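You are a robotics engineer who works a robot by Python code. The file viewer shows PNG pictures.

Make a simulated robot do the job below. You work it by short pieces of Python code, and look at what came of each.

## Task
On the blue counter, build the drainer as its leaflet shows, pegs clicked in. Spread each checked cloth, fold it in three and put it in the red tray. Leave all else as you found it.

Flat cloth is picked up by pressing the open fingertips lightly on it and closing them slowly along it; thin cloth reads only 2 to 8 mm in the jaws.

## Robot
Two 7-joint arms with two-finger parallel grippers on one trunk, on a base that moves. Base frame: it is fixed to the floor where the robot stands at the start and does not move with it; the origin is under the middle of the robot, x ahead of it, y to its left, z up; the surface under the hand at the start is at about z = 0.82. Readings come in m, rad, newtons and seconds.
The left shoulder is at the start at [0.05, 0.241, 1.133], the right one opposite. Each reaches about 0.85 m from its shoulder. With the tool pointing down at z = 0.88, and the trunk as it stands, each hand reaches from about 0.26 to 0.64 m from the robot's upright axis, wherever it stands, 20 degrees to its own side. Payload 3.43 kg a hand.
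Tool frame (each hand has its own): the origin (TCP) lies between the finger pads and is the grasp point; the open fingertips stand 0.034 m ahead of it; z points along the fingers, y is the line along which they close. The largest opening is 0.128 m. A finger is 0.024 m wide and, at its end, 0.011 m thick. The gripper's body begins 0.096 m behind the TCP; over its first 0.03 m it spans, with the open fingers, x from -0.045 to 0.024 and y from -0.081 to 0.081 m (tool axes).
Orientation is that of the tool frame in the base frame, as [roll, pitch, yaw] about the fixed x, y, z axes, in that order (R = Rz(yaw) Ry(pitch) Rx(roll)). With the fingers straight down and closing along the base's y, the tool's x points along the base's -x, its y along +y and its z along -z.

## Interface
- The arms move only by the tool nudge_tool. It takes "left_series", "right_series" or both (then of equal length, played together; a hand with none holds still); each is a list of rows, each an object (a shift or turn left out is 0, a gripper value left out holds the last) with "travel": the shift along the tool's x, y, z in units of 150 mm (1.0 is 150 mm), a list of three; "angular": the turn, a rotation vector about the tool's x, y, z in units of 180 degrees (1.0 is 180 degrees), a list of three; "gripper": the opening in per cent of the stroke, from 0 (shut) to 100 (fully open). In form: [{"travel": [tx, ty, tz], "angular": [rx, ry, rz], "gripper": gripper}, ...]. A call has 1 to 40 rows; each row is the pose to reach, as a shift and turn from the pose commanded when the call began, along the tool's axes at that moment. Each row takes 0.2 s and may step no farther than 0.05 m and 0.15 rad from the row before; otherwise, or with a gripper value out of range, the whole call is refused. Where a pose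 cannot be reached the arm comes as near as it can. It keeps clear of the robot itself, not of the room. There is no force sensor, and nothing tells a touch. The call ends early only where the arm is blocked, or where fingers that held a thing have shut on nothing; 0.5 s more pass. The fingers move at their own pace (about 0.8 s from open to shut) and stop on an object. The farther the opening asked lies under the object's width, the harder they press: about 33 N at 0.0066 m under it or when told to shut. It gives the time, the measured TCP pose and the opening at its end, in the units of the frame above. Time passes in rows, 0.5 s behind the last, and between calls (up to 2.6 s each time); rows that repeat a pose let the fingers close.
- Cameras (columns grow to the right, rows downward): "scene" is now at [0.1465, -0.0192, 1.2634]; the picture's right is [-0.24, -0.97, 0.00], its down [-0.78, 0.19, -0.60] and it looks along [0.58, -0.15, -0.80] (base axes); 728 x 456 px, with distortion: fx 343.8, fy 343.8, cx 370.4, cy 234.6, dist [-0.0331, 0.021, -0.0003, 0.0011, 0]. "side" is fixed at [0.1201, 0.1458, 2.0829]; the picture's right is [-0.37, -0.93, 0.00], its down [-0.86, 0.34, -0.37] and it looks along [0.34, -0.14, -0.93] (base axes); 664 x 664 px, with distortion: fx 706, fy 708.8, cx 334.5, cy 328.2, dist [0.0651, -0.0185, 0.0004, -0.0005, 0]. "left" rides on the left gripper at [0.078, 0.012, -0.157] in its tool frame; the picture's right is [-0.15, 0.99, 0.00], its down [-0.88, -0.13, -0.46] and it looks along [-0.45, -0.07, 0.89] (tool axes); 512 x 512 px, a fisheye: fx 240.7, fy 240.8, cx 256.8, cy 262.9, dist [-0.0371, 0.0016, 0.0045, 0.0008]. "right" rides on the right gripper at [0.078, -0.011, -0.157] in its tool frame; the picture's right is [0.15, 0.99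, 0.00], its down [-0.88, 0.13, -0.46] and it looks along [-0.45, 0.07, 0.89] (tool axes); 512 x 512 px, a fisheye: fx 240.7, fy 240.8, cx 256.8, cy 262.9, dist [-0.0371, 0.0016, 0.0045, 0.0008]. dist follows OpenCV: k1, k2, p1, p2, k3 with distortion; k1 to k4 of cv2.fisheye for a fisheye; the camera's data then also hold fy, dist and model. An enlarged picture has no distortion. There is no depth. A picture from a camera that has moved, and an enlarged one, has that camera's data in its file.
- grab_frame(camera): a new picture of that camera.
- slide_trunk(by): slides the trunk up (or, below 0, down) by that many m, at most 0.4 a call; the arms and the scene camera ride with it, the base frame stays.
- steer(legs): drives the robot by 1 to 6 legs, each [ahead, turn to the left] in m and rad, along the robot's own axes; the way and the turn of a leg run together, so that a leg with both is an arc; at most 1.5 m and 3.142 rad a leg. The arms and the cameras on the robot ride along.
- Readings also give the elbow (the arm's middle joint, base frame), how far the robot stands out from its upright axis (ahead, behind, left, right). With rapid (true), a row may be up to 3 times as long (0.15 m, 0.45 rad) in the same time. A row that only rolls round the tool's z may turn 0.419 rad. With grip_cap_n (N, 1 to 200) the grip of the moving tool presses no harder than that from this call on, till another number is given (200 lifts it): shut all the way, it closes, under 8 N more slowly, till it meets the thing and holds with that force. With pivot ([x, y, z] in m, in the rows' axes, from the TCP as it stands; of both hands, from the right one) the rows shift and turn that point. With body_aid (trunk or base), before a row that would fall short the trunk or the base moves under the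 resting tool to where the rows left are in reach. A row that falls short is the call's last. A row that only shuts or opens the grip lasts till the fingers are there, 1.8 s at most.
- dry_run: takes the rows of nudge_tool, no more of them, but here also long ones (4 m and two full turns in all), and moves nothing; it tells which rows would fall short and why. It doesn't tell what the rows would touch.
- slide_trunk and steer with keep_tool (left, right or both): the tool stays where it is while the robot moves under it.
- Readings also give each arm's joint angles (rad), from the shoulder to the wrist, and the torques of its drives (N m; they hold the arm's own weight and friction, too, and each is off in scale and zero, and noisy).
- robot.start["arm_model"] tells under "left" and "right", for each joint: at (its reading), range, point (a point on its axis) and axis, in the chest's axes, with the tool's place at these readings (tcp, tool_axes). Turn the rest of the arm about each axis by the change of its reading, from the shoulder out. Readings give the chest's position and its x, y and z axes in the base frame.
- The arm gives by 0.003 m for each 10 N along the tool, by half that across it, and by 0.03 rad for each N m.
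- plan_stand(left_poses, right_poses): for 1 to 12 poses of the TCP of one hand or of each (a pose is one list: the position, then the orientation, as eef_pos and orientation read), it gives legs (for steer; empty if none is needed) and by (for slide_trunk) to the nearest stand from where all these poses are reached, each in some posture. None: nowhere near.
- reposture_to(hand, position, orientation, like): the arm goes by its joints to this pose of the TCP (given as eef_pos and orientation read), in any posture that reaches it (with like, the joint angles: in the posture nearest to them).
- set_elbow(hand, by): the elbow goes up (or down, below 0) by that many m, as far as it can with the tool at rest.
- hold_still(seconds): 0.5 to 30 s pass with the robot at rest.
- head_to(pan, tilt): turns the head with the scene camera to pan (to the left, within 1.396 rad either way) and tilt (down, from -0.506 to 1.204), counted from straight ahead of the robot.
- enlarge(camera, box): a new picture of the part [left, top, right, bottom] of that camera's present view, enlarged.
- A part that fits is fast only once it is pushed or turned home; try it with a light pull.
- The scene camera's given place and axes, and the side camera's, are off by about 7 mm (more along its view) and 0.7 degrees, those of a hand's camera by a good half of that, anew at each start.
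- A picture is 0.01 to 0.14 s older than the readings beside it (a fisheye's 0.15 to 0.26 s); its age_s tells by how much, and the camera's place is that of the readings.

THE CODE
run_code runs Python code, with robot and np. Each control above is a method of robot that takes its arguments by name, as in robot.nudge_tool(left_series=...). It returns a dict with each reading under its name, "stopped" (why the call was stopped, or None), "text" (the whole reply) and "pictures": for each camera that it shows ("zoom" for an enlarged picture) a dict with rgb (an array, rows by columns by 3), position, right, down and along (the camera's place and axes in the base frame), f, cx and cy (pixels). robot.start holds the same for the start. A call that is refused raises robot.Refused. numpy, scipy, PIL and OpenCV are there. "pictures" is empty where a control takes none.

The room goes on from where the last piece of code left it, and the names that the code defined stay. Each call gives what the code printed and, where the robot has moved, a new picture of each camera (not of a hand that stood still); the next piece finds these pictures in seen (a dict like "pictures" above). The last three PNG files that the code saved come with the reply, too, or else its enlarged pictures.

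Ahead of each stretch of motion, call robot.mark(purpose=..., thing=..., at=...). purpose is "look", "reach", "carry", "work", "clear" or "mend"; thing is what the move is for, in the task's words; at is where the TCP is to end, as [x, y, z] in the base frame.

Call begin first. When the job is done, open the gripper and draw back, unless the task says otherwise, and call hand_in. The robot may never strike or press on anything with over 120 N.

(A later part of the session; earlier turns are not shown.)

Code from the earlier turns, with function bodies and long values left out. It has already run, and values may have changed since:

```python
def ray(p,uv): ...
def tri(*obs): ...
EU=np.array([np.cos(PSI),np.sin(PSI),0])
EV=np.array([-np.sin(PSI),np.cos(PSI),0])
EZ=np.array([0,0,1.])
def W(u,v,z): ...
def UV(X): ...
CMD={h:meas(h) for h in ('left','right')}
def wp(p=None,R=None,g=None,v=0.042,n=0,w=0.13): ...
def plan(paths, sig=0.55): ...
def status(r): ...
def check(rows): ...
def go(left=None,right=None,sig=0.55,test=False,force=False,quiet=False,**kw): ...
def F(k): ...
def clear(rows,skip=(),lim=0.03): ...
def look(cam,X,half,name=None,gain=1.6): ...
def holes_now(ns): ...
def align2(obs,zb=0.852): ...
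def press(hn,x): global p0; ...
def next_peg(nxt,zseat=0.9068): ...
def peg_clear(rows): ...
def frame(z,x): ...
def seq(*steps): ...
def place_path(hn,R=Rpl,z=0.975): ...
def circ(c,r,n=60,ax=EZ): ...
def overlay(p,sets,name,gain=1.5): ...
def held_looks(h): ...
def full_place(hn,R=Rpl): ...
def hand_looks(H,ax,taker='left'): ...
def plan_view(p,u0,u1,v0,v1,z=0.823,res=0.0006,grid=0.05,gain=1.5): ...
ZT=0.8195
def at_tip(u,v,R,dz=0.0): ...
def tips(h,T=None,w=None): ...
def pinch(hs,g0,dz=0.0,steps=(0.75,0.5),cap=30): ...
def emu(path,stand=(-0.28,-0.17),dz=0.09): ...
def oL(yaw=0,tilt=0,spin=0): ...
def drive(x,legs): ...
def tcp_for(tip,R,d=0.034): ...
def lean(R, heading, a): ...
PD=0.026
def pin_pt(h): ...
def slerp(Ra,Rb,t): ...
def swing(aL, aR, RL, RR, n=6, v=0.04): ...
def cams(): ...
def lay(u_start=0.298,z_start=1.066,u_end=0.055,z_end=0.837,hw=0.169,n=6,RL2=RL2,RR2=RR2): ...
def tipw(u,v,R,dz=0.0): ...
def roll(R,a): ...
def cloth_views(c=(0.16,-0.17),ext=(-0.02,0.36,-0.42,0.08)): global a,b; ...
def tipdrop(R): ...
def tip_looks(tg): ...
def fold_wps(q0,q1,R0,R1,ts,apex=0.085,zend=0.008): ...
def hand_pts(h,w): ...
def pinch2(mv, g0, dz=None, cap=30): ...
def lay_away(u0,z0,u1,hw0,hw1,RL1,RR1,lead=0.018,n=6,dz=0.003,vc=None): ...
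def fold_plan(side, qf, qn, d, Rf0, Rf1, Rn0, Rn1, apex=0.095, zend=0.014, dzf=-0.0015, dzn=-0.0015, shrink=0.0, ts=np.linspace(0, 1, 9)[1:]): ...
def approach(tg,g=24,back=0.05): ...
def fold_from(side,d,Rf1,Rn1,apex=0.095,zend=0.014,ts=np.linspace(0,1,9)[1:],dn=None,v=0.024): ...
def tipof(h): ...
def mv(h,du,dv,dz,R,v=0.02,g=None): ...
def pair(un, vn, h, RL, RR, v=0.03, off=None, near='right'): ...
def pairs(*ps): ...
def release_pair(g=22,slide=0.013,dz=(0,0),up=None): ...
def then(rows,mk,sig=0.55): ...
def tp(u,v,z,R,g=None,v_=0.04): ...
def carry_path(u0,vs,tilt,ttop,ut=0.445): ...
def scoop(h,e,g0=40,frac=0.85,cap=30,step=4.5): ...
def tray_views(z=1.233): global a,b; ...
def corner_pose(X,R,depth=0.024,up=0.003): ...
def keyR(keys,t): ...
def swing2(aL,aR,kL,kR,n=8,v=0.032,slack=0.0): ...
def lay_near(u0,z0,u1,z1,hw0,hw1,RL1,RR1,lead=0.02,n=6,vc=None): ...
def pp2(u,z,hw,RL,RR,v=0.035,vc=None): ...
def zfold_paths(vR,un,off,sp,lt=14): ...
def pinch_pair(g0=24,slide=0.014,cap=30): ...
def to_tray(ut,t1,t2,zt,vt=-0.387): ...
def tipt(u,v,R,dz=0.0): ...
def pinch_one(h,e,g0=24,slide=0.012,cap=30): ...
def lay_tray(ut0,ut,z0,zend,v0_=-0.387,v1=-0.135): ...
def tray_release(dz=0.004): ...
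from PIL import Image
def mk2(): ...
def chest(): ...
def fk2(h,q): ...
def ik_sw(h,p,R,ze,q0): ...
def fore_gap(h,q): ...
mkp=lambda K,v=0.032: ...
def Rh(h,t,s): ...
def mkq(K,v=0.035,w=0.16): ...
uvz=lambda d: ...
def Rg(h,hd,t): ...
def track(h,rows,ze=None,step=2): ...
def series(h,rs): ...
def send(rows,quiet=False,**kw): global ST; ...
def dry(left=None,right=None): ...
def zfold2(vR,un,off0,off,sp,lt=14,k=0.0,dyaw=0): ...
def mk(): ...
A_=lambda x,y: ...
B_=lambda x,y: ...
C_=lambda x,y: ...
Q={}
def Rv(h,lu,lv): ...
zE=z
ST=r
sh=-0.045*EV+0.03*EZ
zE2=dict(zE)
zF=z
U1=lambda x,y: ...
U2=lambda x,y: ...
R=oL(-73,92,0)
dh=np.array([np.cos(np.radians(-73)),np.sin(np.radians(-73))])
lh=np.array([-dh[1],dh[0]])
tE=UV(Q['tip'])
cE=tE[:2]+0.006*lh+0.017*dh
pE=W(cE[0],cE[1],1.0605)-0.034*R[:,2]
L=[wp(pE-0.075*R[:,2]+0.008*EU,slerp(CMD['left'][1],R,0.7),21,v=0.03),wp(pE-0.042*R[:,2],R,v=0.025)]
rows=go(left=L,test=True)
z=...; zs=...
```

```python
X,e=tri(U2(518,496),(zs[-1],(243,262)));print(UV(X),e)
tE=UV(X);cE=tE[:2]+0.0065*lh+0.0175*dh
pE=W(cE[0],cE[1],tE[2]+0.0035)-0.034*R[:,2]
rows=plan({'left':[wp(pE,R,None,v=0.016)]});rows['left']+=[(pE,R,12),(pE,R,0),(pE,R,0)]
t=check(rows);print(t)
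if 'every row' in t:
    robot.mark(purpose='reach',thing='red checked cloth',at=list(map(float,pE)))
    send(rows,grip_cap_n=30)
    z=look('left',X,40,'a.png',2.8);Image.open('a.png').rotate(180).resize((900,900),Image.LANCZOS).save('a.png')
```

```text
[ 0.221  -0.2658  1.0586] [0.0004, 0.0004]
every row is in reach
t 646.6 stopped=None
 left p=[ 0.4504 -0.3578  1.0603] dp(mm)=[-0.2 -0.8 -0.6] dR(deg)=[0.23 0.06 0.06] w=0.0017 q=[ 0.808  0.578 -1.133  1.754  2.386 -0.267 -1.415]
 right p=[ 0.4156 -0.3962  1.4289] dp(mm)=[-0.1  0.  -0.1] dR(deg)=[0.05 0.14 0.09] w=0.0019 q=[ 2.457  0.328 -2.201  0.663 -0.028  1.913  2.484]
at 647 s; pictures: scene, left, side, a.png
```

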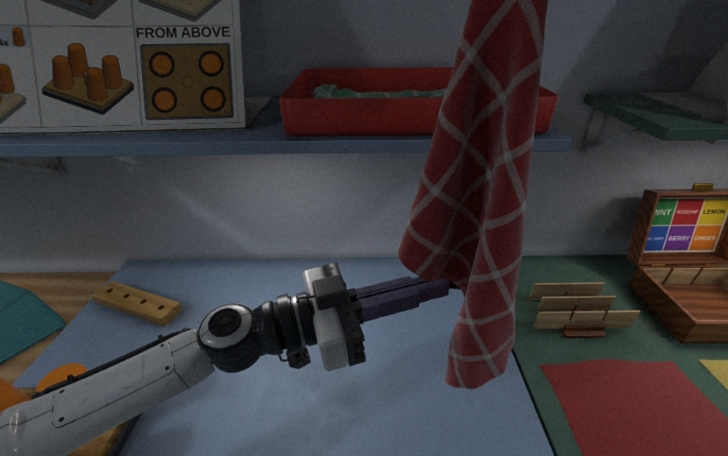

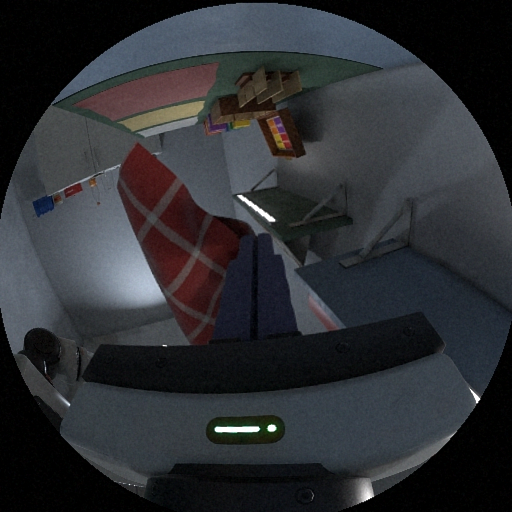

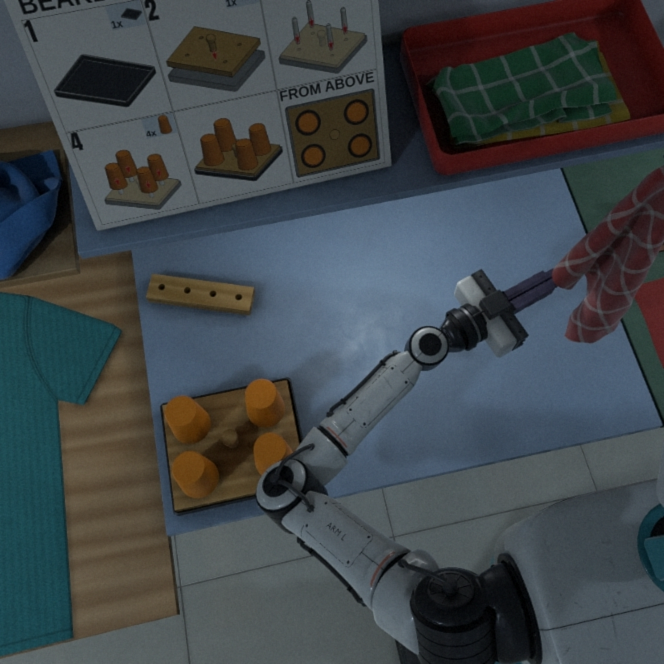

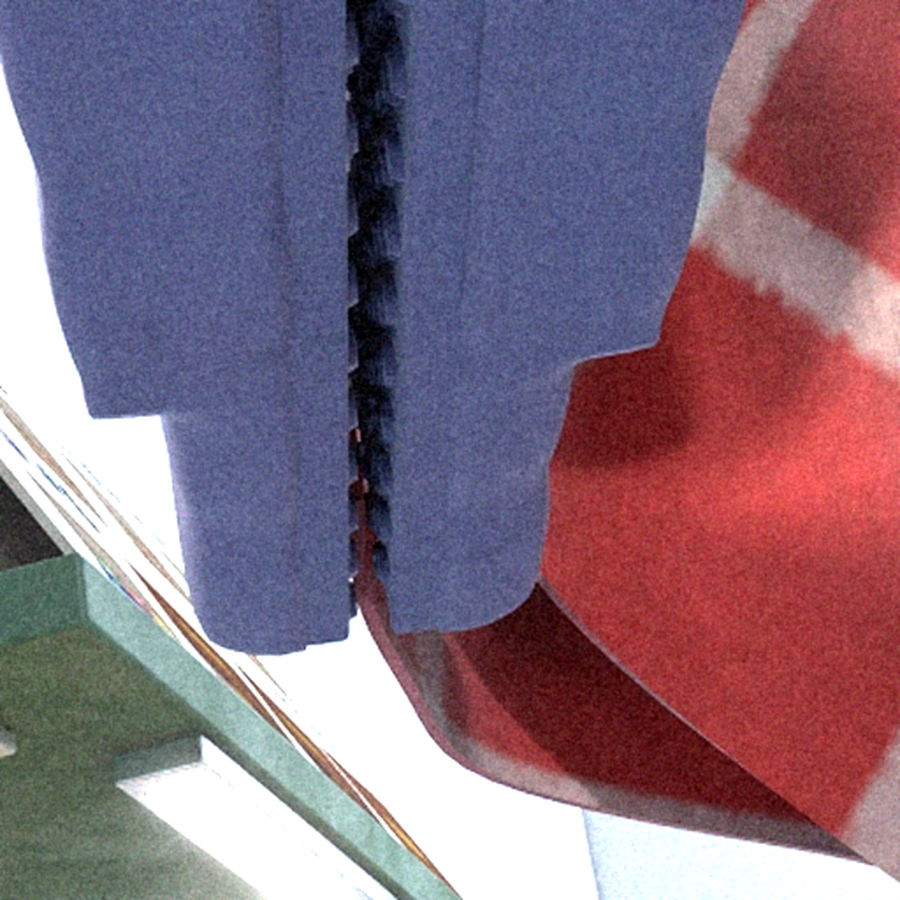

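```python
print(UV(pin_pt('left')),UV(pin_pt('right')),np.linalg.norm(pin_pt('left')-pin_pt('right')))
KR=[(0.16,-0.29,1.385,Rv(-75,-3,35)),(0.11,-0.31,1.335,Rv(-25,8,26)),(0.065,-0.33,1.265,Rv(25,8,20)),(0.025,-0.345,1.175,Rv(68,3,19)),(0.0,-0.348,1.10,oL(90,18,180))]
KL=[(0.225,-0.235,1.07,oL(-80,83,0)),(0.19,-0.155,1.08,oL(-88,70,0)),(0.12,-0.065,1.10,oL(-92,55,0)),(0.045,-0.008,1.11,oL(-90,41,0)),(0.0,0.008,1.10,oL(-88,31,0))]
rows=go(left=mkq(KL,0.03,0.135),right=mkq(KR,0.03,0.135),test=True);clear(rows,lim=0.05)
print(np.round([np.linalg.norm((a_[0]+PD*a_[1][:,2])-(b_[0]+PD*b_[1][:,2])) for a_,b_ in zip(rows['left'],rows['right'])],3))
qs=track('left',rows['left'],step=5);print(np.round([fore_gap('left',q) for q in qs],3))
```

```text
[ 0.23   -0.273   1.0618] [ 0.19  -0.275  1.41 ] 0.35047174618543403
29 rows: every row is in reach
clearance: {}
[0.349 0.344 0.338 0.333 0.329 0.324 0.32  0.316 0.313 0.311 0.309 0.309 0.308 0.306 0.304 0.304 0.306 0.309 0.313 0.317 0.319 0.322 0.327 0.334 0.341 0.345
 0.35  0.354 0.356]
1 [ 0.82  0.59 -1.13  1.75  2.39 -0.28 -1.41] 0.0 [-0.02  0.22  1.05]
6 [ 1.03  0.73 -1.24  1.76  2.39 -0.47 -1.24] 0.0 [-0.01  0.26  1.1 ]
11 [ 1.17  0.88 -1.28  1.81  2.38 -0.69 -1.14] 0.0 [-0.02  0.29  1.15]
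16 [ 1.31  1.06 -1.3   1.92  2.33 -0.9  -1.02] 0.0 [-0.06  0.33  1.19]
21 [ 1.44  1.26 -1.28  2.08  2.28 -1.11 -0.88] 0.0 [-0.11  0.36  1.21]
26 [ 1.57  1.44 -1.21  2.31  2.23 -1.3  -0.66] 0.0 [-0.16  0.37  1.23]
29 [ 1.63  1.47 -1.18  2.43  2.19 -1.39 -0.52] 0.0 [-0.17  0.37  1.23]
[0.064 0.071 0.08  0.089 0.098 0.108 0.117 0.125 0.134 0.142 0.15  0.158 0.166 0.176 0.186 0.196 0.206 0.216 0.225 0.235 0.245 0.254 0.264 0.274 0.283 0.291
 0.298 0.304 0.306]
at 647 s; pictures: scene, side
```

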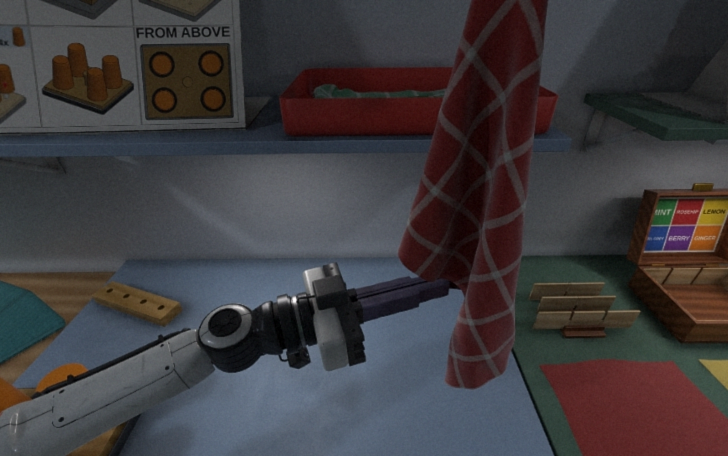

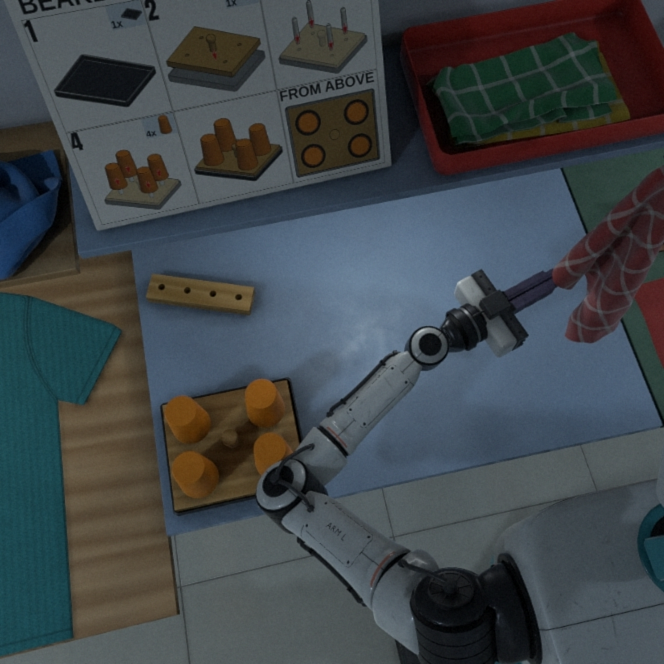

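```python
robot.mark(purpose='work',thing='red checked cloth',at=list(map(float,rows['left'][-1][0])))
send(rows);print(UV(np.array(ST['left_elbow'])))
r=robot.head_to(pan=0.0,tilt=0.90);ST=r
a=look('scene',W(0.0,-0.17,0.98),270,'a.png',2.0)
b=look('side',W(0.0,-0.17,1.0),150,'b.png',2.2)
```

```text
t 653.3 stopped=None
 left p=[ 0.2725 -0.0559  1.1211] dp(mm)=[-0.4 -0.1 -1.2] dR(deg)=[ 0.01  0.02 -0.17] w=0.0017 q=[ 1.658  1.477 -1.208  2.429  2.196 -1.381 -0.522]
 right p=[ 0.2138 -0.4286  1.1249] dp(mm)=[-0.2  0.   0.2] dR(deg)=[ 0.25  0.16 -0.1 ] w=0.0019 q=[ 2.253  1.225 -1.744  2.414 -0.951  1.415 -0.361]
[-0.175   0.3741  1.233 ]
at 656 s; pictures: scene, right, left, side, a.png, b.png
```

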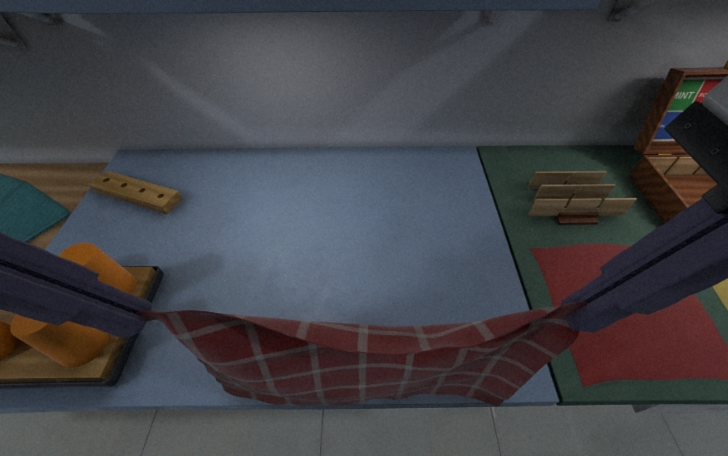

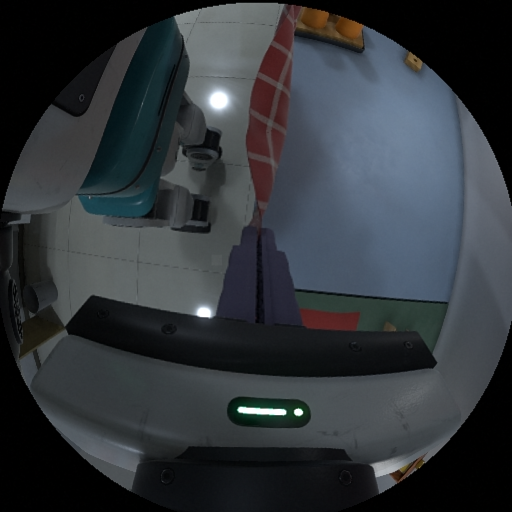

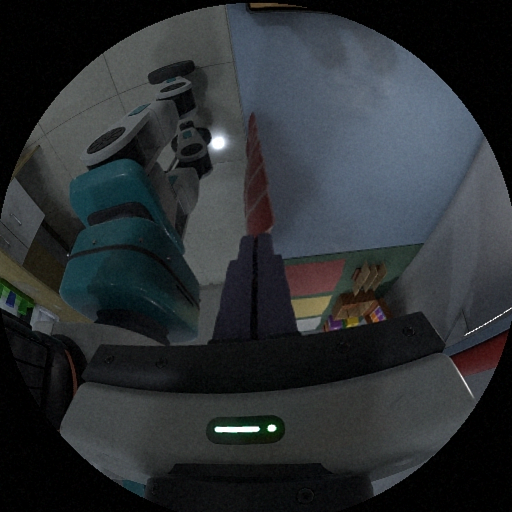

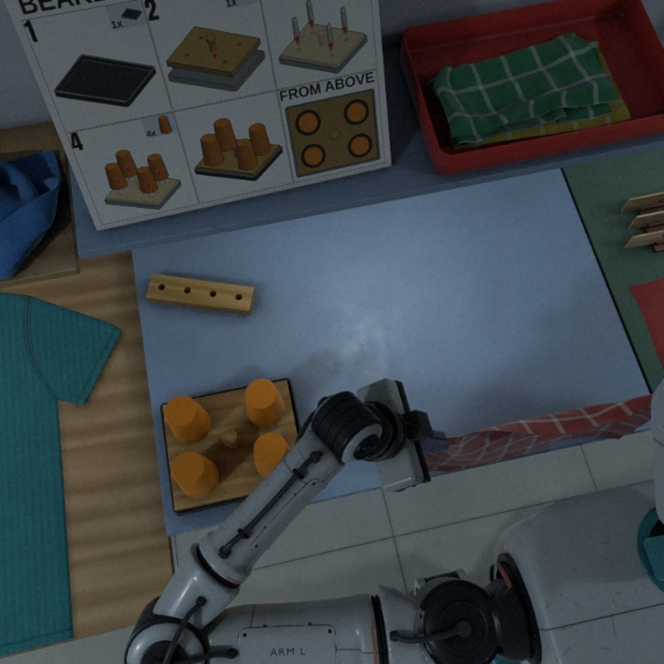

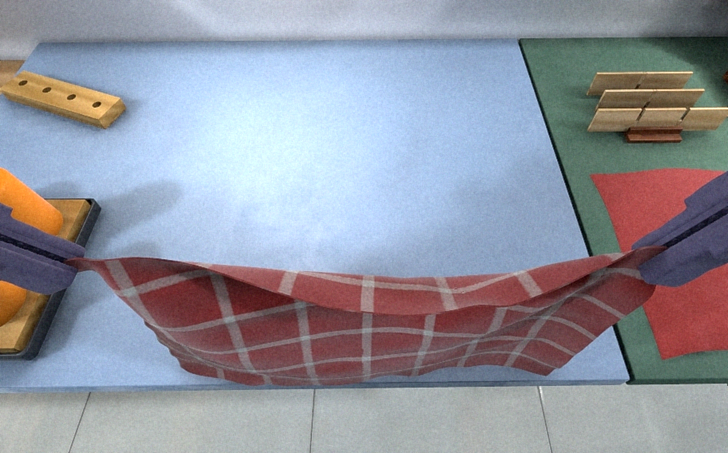

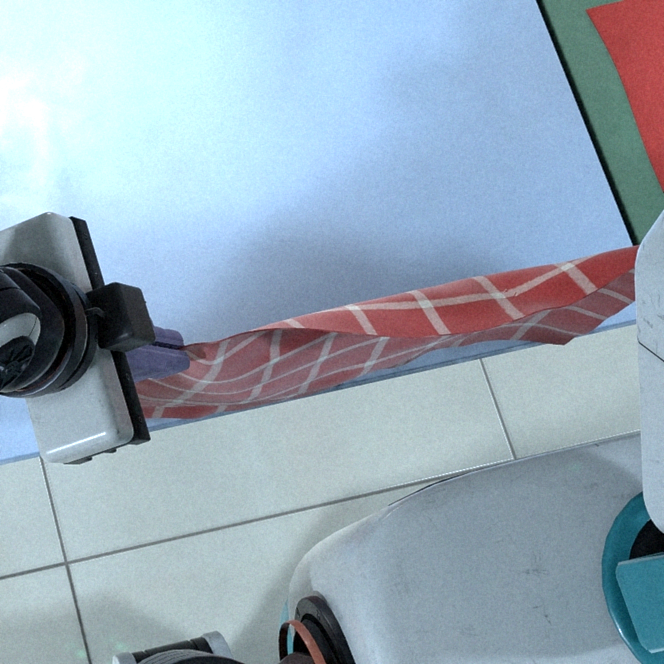

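```python
a=look('scene',W(0.0,0.0,0.86),75,'a.png',2.6);b=look('scene',W(0.0,-0.35,0.86),75,'b.png',2.6);c=look('left',W(0.0,0.01,0.86),55,'c.png',2.6)
```

```text
at 656 s; pictures: a.png, b.png, c.png
```

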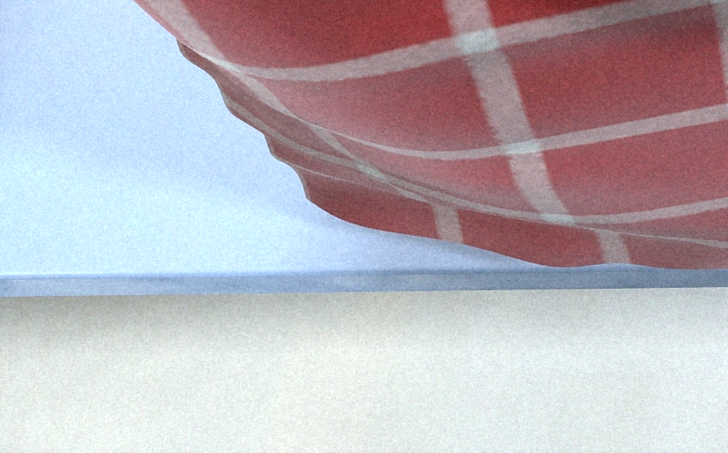

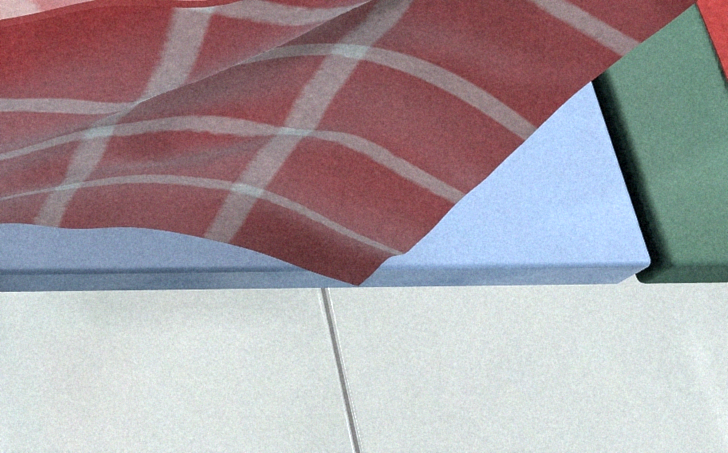

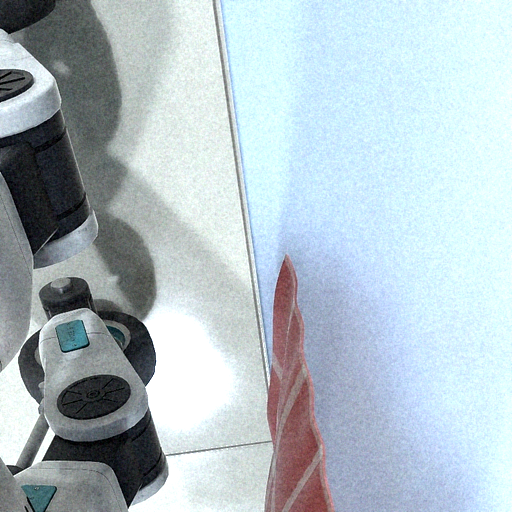

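```python
RL=oL(-88,30,0);RR=oL(90,17,180)
P=pairs(pp2(0.016,1.088,0.1845,RL,RR,.012))
rows=go(test=True,**P)
robot.mark(purpose='work',thing='red checked cloth',at=list(map(float,rows['left'][-1][0])))
if 'every row' in check(rows): send(rows)
a=look('scene',W(0.0,-0.17,0.98),270,'a.png',2.0)
b=look('side',W(0.0,-0.17,1.0),150,'b.png',2.2)
```

```text
4 rows: every row is in reach
t 657.3 stopped=None
 left p=[ 0.2892 -0.0532  1.11  ] dp(mm)=[-0.5 -0.9 -0.5] dR(deg)=[-0.09 -0.07  0.4 ] w=0.0017 q=[ 1.625  1.456 -1.232  2.393  2.14  -1.379 -0.545]
 right p=[ 0.2283 -0.4369  1.1131] dp(mm)=[-0.5  0.2  0.2] dR(deg)=[0.22 0.16 0.18] w=0.0019 q=[ 2.21   1.213 -1.768  2.381 -1.007  1.414 -0.401]
at 659 s; pictures: scene, right, left, side, a.png, b.png
```

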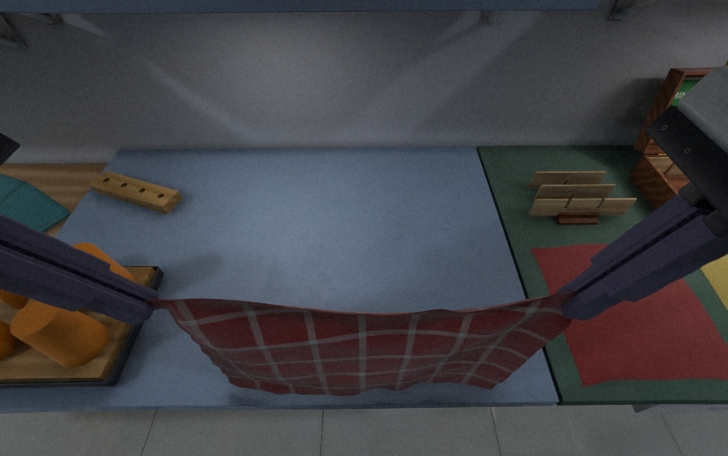

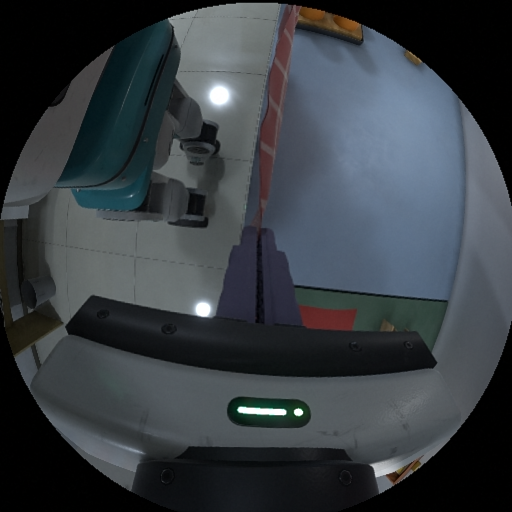

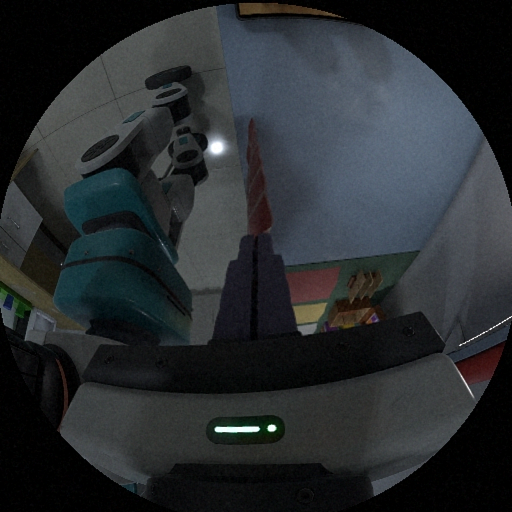

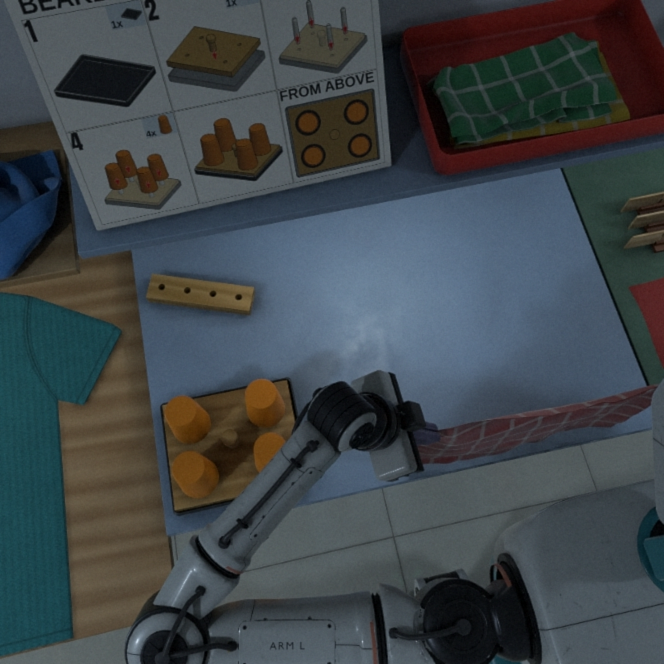

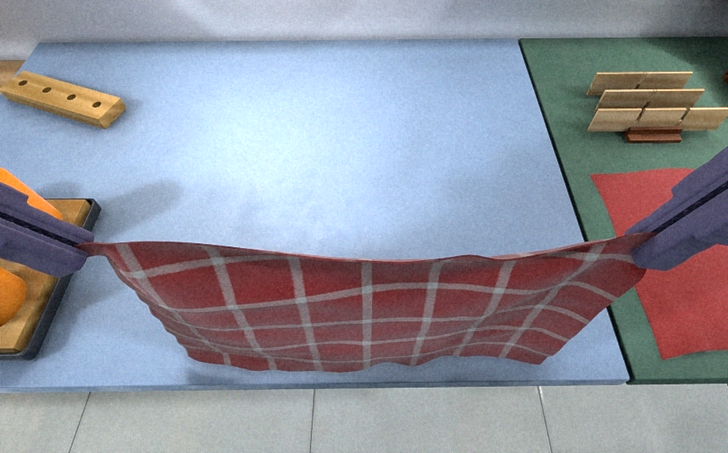

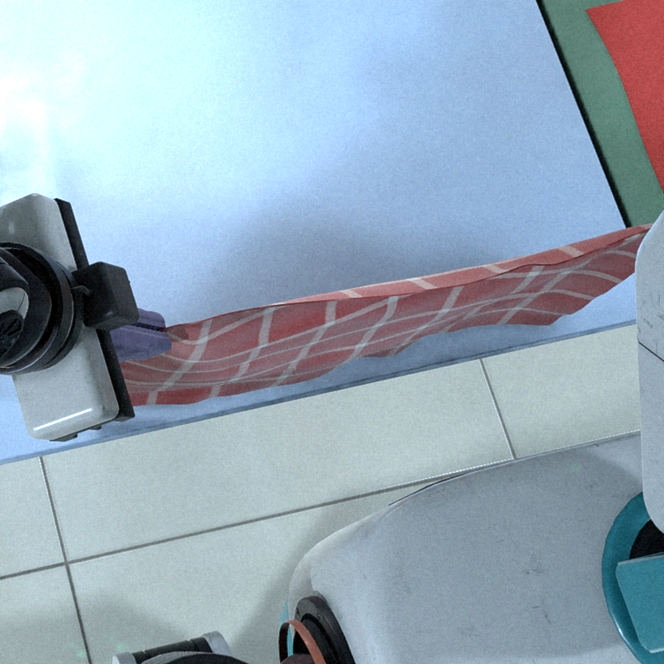

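```python
import inspect, time
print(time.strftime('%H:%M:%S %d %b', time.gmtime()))
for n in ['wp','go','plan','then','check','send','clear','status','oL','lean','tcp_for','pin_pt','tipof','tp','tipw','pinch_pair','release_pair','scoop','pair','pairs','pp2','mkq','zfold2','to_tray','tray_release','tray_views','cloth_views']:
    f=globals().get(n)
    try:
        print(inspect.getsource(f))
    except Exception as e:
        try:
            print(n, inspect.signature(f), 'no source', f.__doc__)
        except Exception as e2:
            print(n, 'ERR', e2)
status()
```

```text
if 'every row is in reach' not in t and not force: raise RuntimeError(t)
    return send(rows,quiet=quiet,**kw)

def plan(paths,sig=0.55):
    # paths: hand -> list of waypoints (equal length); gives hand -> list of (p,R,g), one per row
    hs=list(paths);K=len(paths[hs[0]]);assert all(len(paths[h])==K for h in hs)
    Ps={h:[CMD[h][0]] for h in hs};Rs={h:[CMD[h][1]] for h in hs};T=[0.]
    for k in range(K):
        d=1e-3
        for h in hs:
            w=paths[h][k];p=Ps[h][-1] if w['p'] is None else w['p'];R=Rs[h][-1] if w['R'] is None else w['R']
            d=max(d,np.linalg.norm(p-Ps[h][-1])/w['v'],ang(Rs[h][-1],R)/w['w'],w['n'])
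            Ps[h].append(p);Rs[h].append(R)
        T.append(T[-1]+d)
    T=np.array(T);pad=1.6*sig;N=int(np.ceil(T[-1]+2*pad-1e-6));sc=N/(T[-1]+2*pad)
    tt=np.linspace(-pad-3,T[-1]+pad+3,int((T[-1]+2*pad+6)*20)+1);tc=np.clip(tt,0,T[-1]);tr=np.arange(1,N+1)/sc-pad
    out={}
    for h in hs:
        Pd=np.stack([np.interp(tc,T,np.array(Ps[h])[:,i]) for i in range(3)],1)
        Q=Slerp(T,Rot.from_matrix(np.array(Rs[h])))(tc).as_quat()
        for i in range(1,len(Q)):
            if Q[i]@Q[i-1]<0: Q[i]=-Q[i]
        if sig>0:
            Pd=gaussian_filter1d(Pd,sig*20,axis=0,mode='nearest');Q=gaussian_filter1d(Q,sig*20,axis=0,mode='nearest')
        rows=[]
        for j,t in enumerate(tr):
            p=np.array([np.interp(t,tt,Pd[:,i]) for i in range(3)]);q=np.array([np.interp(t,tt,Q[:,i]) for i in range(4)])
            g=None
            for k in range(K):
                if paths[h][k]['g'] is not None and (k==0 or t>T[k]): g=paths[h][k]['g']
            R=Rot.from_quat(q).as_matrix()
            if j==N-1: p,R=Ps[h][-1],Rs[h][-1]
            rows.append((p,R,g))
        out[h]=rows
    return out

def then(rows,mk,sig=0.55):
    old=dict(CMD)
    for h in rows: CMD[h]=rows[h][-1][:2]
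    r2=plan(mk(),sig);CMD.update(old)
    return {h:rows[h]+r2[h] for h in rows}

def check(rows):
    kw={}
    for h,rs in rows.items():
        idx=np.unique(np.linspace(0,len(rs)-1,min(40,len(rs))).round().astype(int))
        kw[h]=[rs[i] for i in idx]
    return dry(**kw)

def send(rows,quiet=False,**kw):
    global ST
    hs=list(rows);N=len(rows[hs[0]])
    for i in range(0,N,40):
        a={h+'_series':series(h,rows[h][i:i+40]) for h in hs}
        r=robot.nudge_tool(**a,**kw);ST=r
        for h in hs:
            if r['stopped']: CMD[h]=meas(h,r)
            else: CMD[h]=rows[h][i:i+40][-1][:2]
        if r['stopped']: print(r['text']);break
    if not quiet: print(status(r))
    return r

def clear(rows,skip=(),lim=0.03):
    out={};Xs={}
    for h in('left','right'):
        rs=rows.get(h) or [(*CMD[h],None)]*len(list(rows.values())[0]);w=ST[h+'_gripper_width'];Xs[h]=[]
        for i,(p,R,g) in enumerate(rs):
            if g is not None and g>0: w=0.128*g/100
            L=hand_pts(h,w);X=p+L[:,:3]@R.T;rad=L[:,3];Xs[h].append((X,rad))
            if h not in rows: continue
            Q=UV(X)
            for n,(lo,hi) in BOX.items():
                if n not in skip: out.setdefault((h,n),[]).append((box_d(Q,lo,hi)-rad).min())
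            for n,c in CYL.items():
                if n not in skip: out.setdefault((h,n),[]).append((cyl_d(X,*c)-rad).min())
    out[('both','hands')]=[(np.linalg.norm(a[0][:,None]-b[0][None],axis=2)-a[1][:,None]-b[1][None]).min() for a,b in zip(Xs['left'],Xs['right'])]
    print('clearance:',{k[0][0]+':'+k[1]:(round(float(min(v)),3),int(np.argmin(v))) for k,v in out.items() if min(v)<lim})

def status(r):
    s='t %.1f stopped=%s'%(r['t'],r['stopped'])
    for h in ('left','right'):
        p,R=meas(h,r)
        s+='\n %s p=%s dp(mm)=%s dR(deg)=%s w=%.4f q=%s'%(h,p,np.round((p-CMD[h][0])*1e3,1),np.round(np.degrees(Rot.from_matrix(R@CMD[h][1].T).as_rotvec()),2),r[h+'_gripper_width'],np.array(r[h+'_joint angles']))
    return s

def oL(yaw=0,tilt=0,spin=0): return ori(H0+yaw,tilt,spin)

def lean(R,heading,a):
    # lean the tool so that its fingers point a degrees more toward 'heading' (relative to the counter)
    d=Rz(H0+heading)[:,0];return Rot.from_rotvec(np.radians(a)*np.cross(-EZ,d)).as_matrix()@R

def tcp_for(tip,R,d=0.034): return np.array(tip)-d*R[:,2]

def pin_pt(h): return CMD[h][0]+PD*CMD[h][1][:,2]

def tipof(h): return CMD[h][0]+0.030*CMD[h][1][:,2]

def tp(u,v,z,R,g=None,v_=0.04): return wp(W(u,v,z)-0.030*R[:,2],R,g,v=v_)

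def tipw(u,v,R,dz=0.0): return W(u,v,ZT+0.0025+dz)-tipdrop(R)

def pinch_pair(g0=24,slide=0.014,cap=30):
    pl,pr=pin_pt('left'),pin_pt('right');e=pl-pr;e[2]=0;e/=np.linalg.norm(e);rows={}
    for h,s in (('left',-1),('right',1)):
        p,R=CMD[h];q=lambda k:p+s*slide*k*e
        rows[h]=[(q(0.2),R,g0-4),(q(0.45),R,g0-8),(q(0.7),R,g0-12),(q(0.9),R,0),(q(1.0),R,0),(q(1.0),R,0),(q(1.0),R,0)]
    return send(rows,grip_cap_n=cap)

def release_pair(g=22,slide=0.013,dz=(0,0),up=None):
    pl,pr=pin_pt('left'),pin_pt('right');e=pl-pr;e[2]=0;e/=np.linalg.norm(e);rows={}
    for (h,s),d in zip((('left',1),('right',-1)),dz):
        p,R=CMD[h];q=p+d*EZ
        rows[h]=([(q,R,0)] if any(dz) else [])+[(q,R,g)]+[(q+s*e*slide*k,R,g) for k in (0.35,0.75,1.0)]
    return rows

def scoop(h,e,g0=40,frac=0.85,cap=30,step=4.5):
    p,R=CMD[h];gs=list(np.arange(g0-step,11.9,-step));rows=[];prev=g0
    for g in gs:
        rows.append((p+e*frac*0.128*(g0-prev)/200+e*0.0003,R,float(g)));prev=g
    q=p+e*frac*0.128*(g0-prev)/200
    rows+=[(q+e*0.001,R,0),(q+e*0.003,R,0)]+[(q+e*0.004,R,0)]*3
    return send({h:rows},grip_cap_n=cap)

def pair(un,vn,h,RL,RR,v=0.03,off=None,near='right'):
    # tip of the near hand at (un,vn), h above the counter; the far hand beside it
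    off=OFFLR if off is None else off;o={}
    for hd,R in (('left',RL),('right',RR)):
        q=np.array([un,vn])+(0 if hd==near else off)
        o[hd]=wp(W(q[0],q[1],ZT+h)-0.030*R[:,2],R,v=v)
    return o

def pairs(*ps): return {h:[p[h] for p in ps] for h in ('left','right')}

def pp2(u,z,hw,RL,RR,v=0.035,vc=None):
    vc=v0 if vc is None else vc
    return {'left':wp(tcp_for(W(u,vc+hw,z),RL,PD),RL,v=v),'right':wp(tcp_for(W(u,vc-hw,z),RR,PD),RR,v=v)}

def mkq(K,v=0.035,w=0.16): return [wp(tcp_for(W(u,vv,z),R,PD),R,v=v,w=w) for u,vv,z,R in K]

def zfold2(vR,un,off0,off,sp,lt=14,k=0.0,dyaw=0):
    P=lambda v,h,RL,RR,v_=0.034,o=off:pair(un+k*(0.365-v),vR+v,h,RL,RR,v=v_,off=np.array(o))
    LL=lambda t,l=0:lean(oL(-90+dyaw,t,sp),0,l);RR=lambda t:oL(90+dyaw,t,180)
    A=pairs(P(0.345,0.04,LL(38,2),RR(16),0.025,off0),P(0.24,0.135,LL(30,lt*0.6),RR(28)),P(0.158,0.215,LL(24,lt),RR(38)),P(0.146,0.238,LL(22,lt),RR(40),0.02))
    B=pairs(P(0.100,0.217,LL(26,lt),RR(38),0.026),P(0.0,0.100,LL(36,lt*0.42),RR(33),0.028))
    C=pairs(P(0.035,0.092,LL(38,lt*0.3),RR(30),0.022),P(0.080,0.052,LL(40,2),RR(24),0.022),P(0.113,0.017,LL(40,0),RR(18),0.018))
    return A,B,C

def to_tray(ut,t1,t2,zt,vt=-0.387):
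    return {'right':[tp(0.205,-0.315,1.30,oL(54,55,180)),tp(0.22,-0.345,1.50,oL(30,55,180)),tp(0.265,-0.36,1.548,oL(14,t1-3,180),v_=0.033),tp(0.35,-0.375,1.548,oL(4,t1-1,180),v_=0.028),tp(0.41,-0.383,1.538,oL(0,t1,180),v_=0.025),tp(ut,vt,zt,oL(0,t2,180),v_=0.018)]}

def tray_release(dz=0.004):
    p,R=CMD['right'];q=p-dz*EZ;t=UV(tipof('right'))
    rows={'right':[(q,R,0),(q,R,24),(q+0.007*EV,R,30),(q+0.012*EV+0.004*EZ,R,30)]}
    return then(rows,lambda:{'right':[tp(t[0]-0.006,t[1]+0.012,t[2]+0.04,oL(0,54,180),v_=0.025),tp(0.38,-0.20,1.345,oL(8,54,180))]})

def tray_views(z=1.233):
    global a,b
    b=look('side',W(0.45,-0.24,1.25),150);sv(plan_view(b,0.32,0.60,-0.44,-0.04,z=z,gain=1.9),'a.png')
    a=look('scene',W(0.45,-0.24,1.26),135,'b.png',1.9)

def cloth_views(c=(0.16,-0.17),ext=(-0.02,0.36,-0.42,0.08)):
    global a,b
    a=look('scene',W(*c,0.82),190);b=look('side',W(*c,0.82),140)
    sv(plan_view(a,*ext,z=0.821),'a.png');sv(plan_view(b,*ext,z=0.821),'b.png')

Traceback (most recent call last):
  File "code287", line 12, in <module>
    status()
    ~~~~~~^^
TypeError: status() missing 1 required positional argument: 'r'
at 659 s; pictures: none, as the robot has not moved
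```

```python
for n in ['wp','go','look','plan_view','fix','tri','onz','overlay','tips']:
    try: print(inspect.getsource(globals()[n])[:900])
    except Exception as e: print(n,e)
print(status(ST))
print(UV(pin_pt('left')),UV(pin_pt('right')),PD)
r1=robot.grab_frame(camera='scene');r2=robot.grab_frame(camera='side')
from PIL import Image
Image.fromarray(r1['pictures']['scene']['rgb']).save('a.png');Image.fromarray(r2['pictures']['side']['rgb']).save('b.png')
```

```text
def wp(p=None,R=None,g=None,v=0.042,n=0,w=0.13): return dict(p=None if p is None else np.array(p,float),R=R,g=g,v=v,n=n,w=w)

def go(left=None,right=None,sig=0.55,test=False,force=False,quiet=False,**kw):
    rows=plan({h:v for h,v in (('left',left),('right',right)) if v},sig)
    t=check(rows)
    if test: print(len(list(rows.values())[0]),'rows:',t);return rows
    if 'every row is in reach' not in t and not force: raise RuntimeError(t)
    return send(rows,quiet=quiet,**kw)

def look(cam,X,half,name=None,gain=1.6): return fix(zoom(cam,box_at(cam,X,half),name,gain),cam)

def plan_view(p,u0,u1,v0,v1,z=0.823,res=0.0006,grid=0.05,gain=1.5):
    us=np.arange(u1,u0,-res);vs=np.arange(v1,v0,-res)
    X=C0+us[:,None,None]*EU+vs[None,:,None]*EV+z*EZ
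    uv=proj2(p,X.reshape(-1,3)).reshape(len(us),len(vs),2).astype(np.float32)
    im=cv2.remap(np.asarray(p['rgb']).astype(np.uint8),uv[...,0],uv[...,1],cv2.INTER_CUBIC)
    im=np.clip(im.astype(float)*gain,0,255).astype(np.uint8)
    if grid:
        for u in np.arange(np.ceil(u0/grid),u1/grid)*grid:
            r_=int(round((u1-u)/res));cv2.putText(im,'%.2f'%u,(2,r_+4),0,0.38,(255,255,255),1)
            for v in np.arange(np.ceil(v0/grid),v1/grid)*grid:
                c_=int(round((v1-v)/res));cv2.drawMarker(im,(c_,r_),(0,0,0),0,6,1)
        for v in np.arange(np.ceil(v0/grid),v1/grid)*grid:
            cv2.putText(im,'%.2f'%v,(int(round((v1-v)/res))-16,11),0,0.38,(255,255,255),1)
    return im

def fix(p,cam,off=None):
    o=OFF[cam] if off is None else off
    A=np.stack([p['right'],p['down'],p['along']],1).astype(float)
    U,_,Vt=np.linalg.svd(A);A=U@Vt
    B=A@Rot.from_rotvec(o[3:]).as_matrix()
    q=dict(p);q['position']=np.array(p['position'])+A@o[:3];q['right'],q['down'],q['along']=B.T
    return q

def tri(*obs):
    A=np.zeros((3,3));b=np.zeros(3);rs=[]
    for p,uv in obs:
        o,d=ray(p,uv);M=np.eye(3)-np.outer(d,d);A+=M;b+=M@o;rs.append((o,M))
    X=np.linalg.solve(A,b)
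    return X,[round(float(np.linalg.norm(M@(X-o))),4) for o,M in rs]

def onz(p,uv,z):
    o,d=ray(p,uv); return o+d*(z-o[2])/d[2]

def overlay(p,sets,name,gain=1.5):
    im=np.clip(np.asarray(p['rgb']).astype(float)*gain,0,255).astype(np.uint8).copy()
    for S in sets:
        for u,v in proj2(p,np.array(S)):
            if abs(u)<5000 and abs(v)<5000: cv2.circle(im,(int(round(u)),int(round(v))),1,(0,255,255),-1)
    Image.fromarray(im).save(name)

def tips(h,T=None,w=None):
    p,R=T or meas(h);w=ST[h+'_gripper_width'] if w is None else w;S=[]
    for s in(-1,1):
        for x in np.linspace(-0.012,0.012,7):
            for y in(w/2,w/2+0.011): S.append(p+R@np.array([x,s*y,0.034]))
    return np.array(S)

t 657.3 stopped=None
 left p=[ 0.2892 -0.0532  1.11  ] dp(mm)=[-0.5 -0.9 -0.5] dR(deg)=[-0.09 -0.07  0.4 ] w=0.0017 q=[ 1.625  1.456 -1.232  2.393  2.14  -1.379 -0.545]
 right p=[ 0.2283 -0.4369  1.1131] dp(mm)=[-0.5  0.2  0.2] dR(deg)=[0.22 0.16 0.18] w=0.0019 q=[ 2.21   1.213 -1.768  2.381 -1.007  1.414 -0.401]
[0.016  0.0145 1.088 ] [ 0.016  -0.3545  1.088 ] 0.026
at 659 s; pictures: a.png, b.png
```

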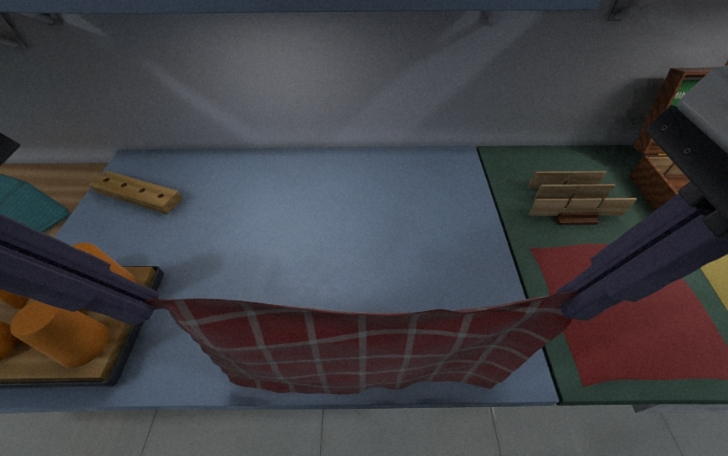

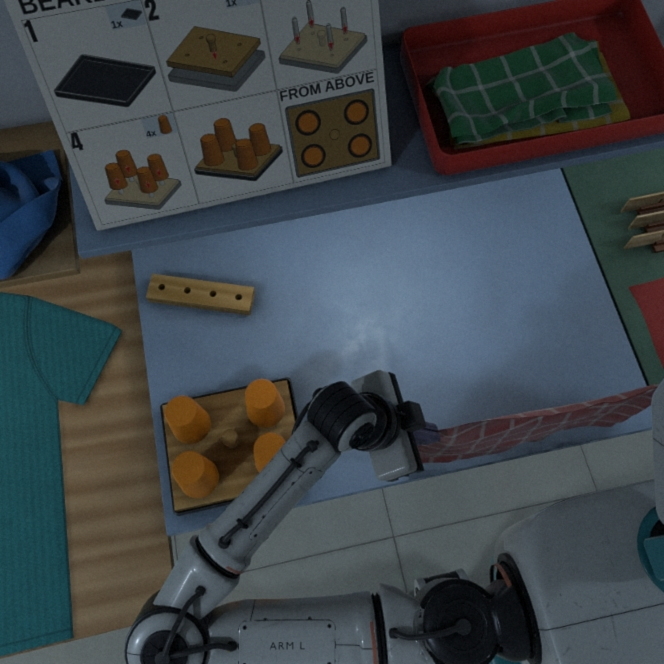

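```python
hw=0.186
RL=oL(-88,30,0);RR=oL(90,17,180)
P=pairs(pp2(0.04,1.07,hw,RL,RR,.022),pp2(0.085,1.04,hw,oL(-89,30,0),oL(91,17,180),.03),pp2(0.175,0.948,hw,oL(-91,31,0),oL(92,15,180),.03),pp2(0.272,0.840,hw,oL(-94,33,0),oL(94,12,180),.024))
rows=plan(P);t=check(rows);print(len(rows['left']),t);clear(rows)
if 'every row' in t:
    robot.mark(purpose='work',thing='red checked cloth',at=[float(x) for x in rows['right'][-1][0]])
    send(rows);cloth_views()
```

```text
16 every row is in reach
clearance: {'l:counter': (0.007, 15), 'r:counter': (0.01, 15)}
t 663.0 stopped=None
 left p=[ 0.5437 -0.0908  0.861 ] dp(mm)=[-0.6 -0.6 -0.8] dR(deg)=[-0.22  0.07 -0.07] w=0.0017 q=[ 1.201  0.719 -1.47   1.127  1.972 -1.176 -1.419]
 right p=[ 0.4806 -0.477   0.8653] dp(mm)=[-1.5 -0.3 -0.1] dR(deg)=[-0.11 -0.3  -0.22] w=0.0019 q=[ 1.557  0.592 -1.979  1.302 -1.276  1.049 -1.03 ]
at 663 s; pictures: scene, right, left, side, a.png, b.png
```

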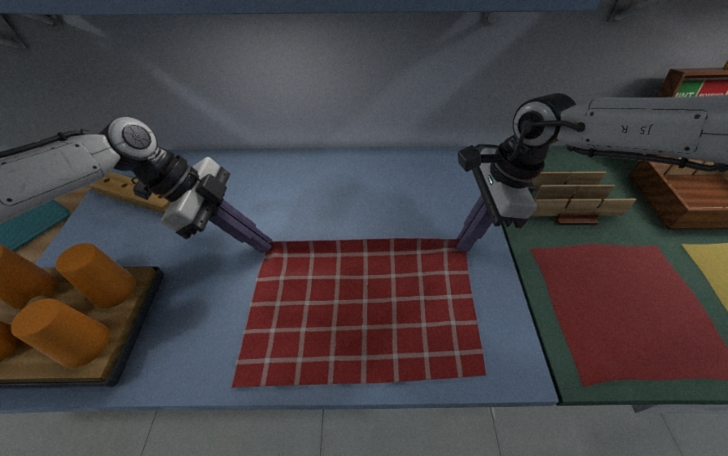

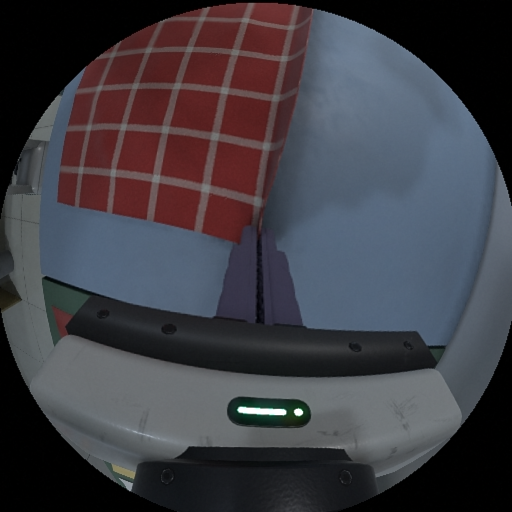

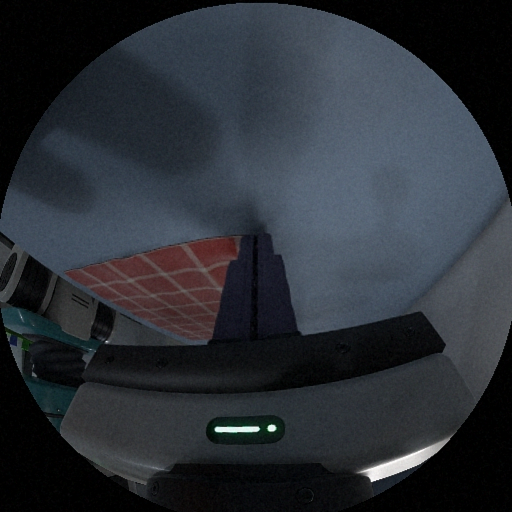

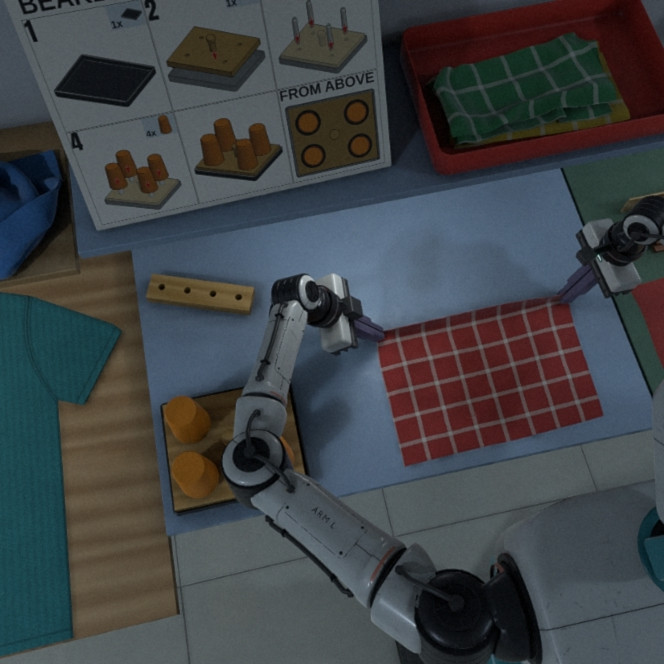

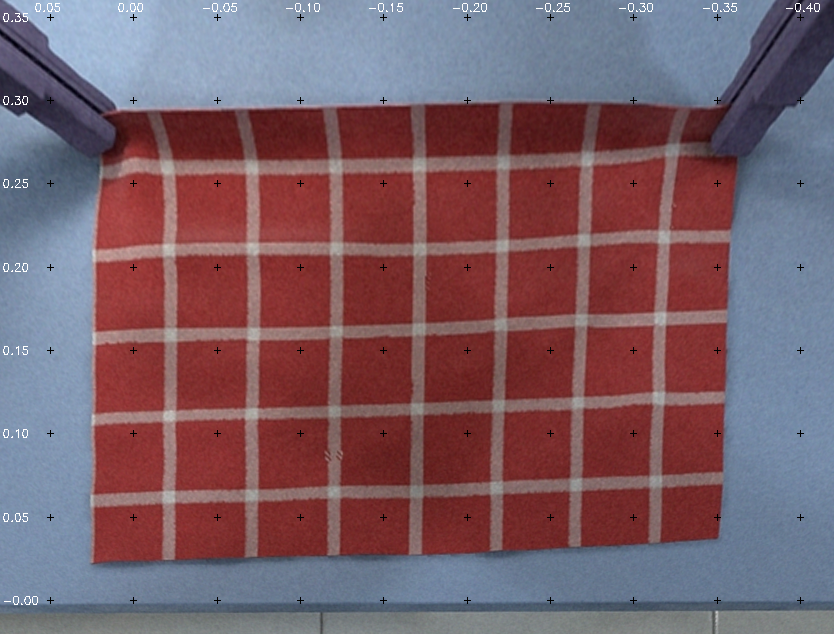

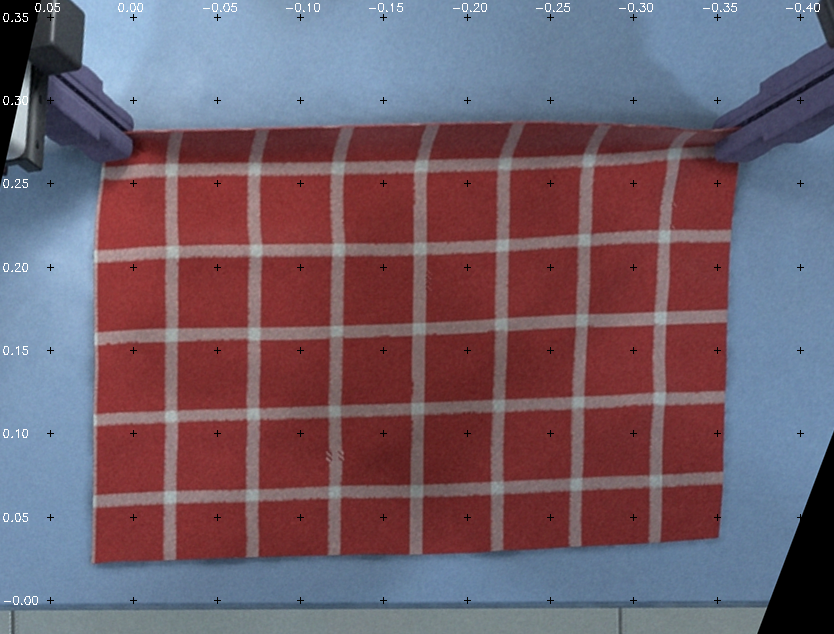

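```python
import linecache
ks=[k for k in linecache.cache if str(k).startswith('code')]
ks=sorted(ks,key=lambda k:int(k[4:]) if k[4:].isdigit() else 0)
rows={}
for h,k,s in (('left',0.95,1),('right',1.4,-1)):
    p,R=CMD[h]
    rows[h]=[(p+0.006*k*EU-0.001*EZ,R,0),(p+0.011*k*EU-0.002*EZ,R,0),(p+0.014*k*EU-0.002*EZ,R,23),(p+(0.014*k+0.006)*EU-0.002*EZ,R,23),(p+(0.014*k+0.013)*EU-0.001*EZ+0.002*s*EV,R,23),(p+(0.014*k+0.018)*EU+0.002*EZ+0.006*s*EV,R,23)]
RLp=oL(-89,40,0);RRp=oL(91,13,180)
def mk():
    tl,tr=UV(tipof('left')),UV(tipof('right'))
    return {'left':[tp(tl[0]+0.002,tl[1]+0.02,ZT+0.045,CMD['left'][1],v_=0.02),tp(0.285,0.035,ZT+0.055,slerp(CMD['left'][1],RLp,0.6)),tp(0.274,0.03,ZT+0.05,RLp,24)],
            'right':[tp(tr[0]+0.000,tr[1]-0.012,ZT+0.05,CMD['right'][1],v_=0.02),tp(0.19,-0.24,ZT+0.085,oL(92,12,180)),tp(0.056,-0.01,ZT+0.065,RRp,24)]}
r1=then(rows,mk);t=check(r1);print(len(r1['left']),t);clear(r1,lim=0.04)
```

```text
21 every row is in reach
clearance: {'l:counter': (0.005, 1), 'r:counter': (0.008, 1), 'r:shelf': (0.019, 8)}
at 663 s; pictures: scene, side
```

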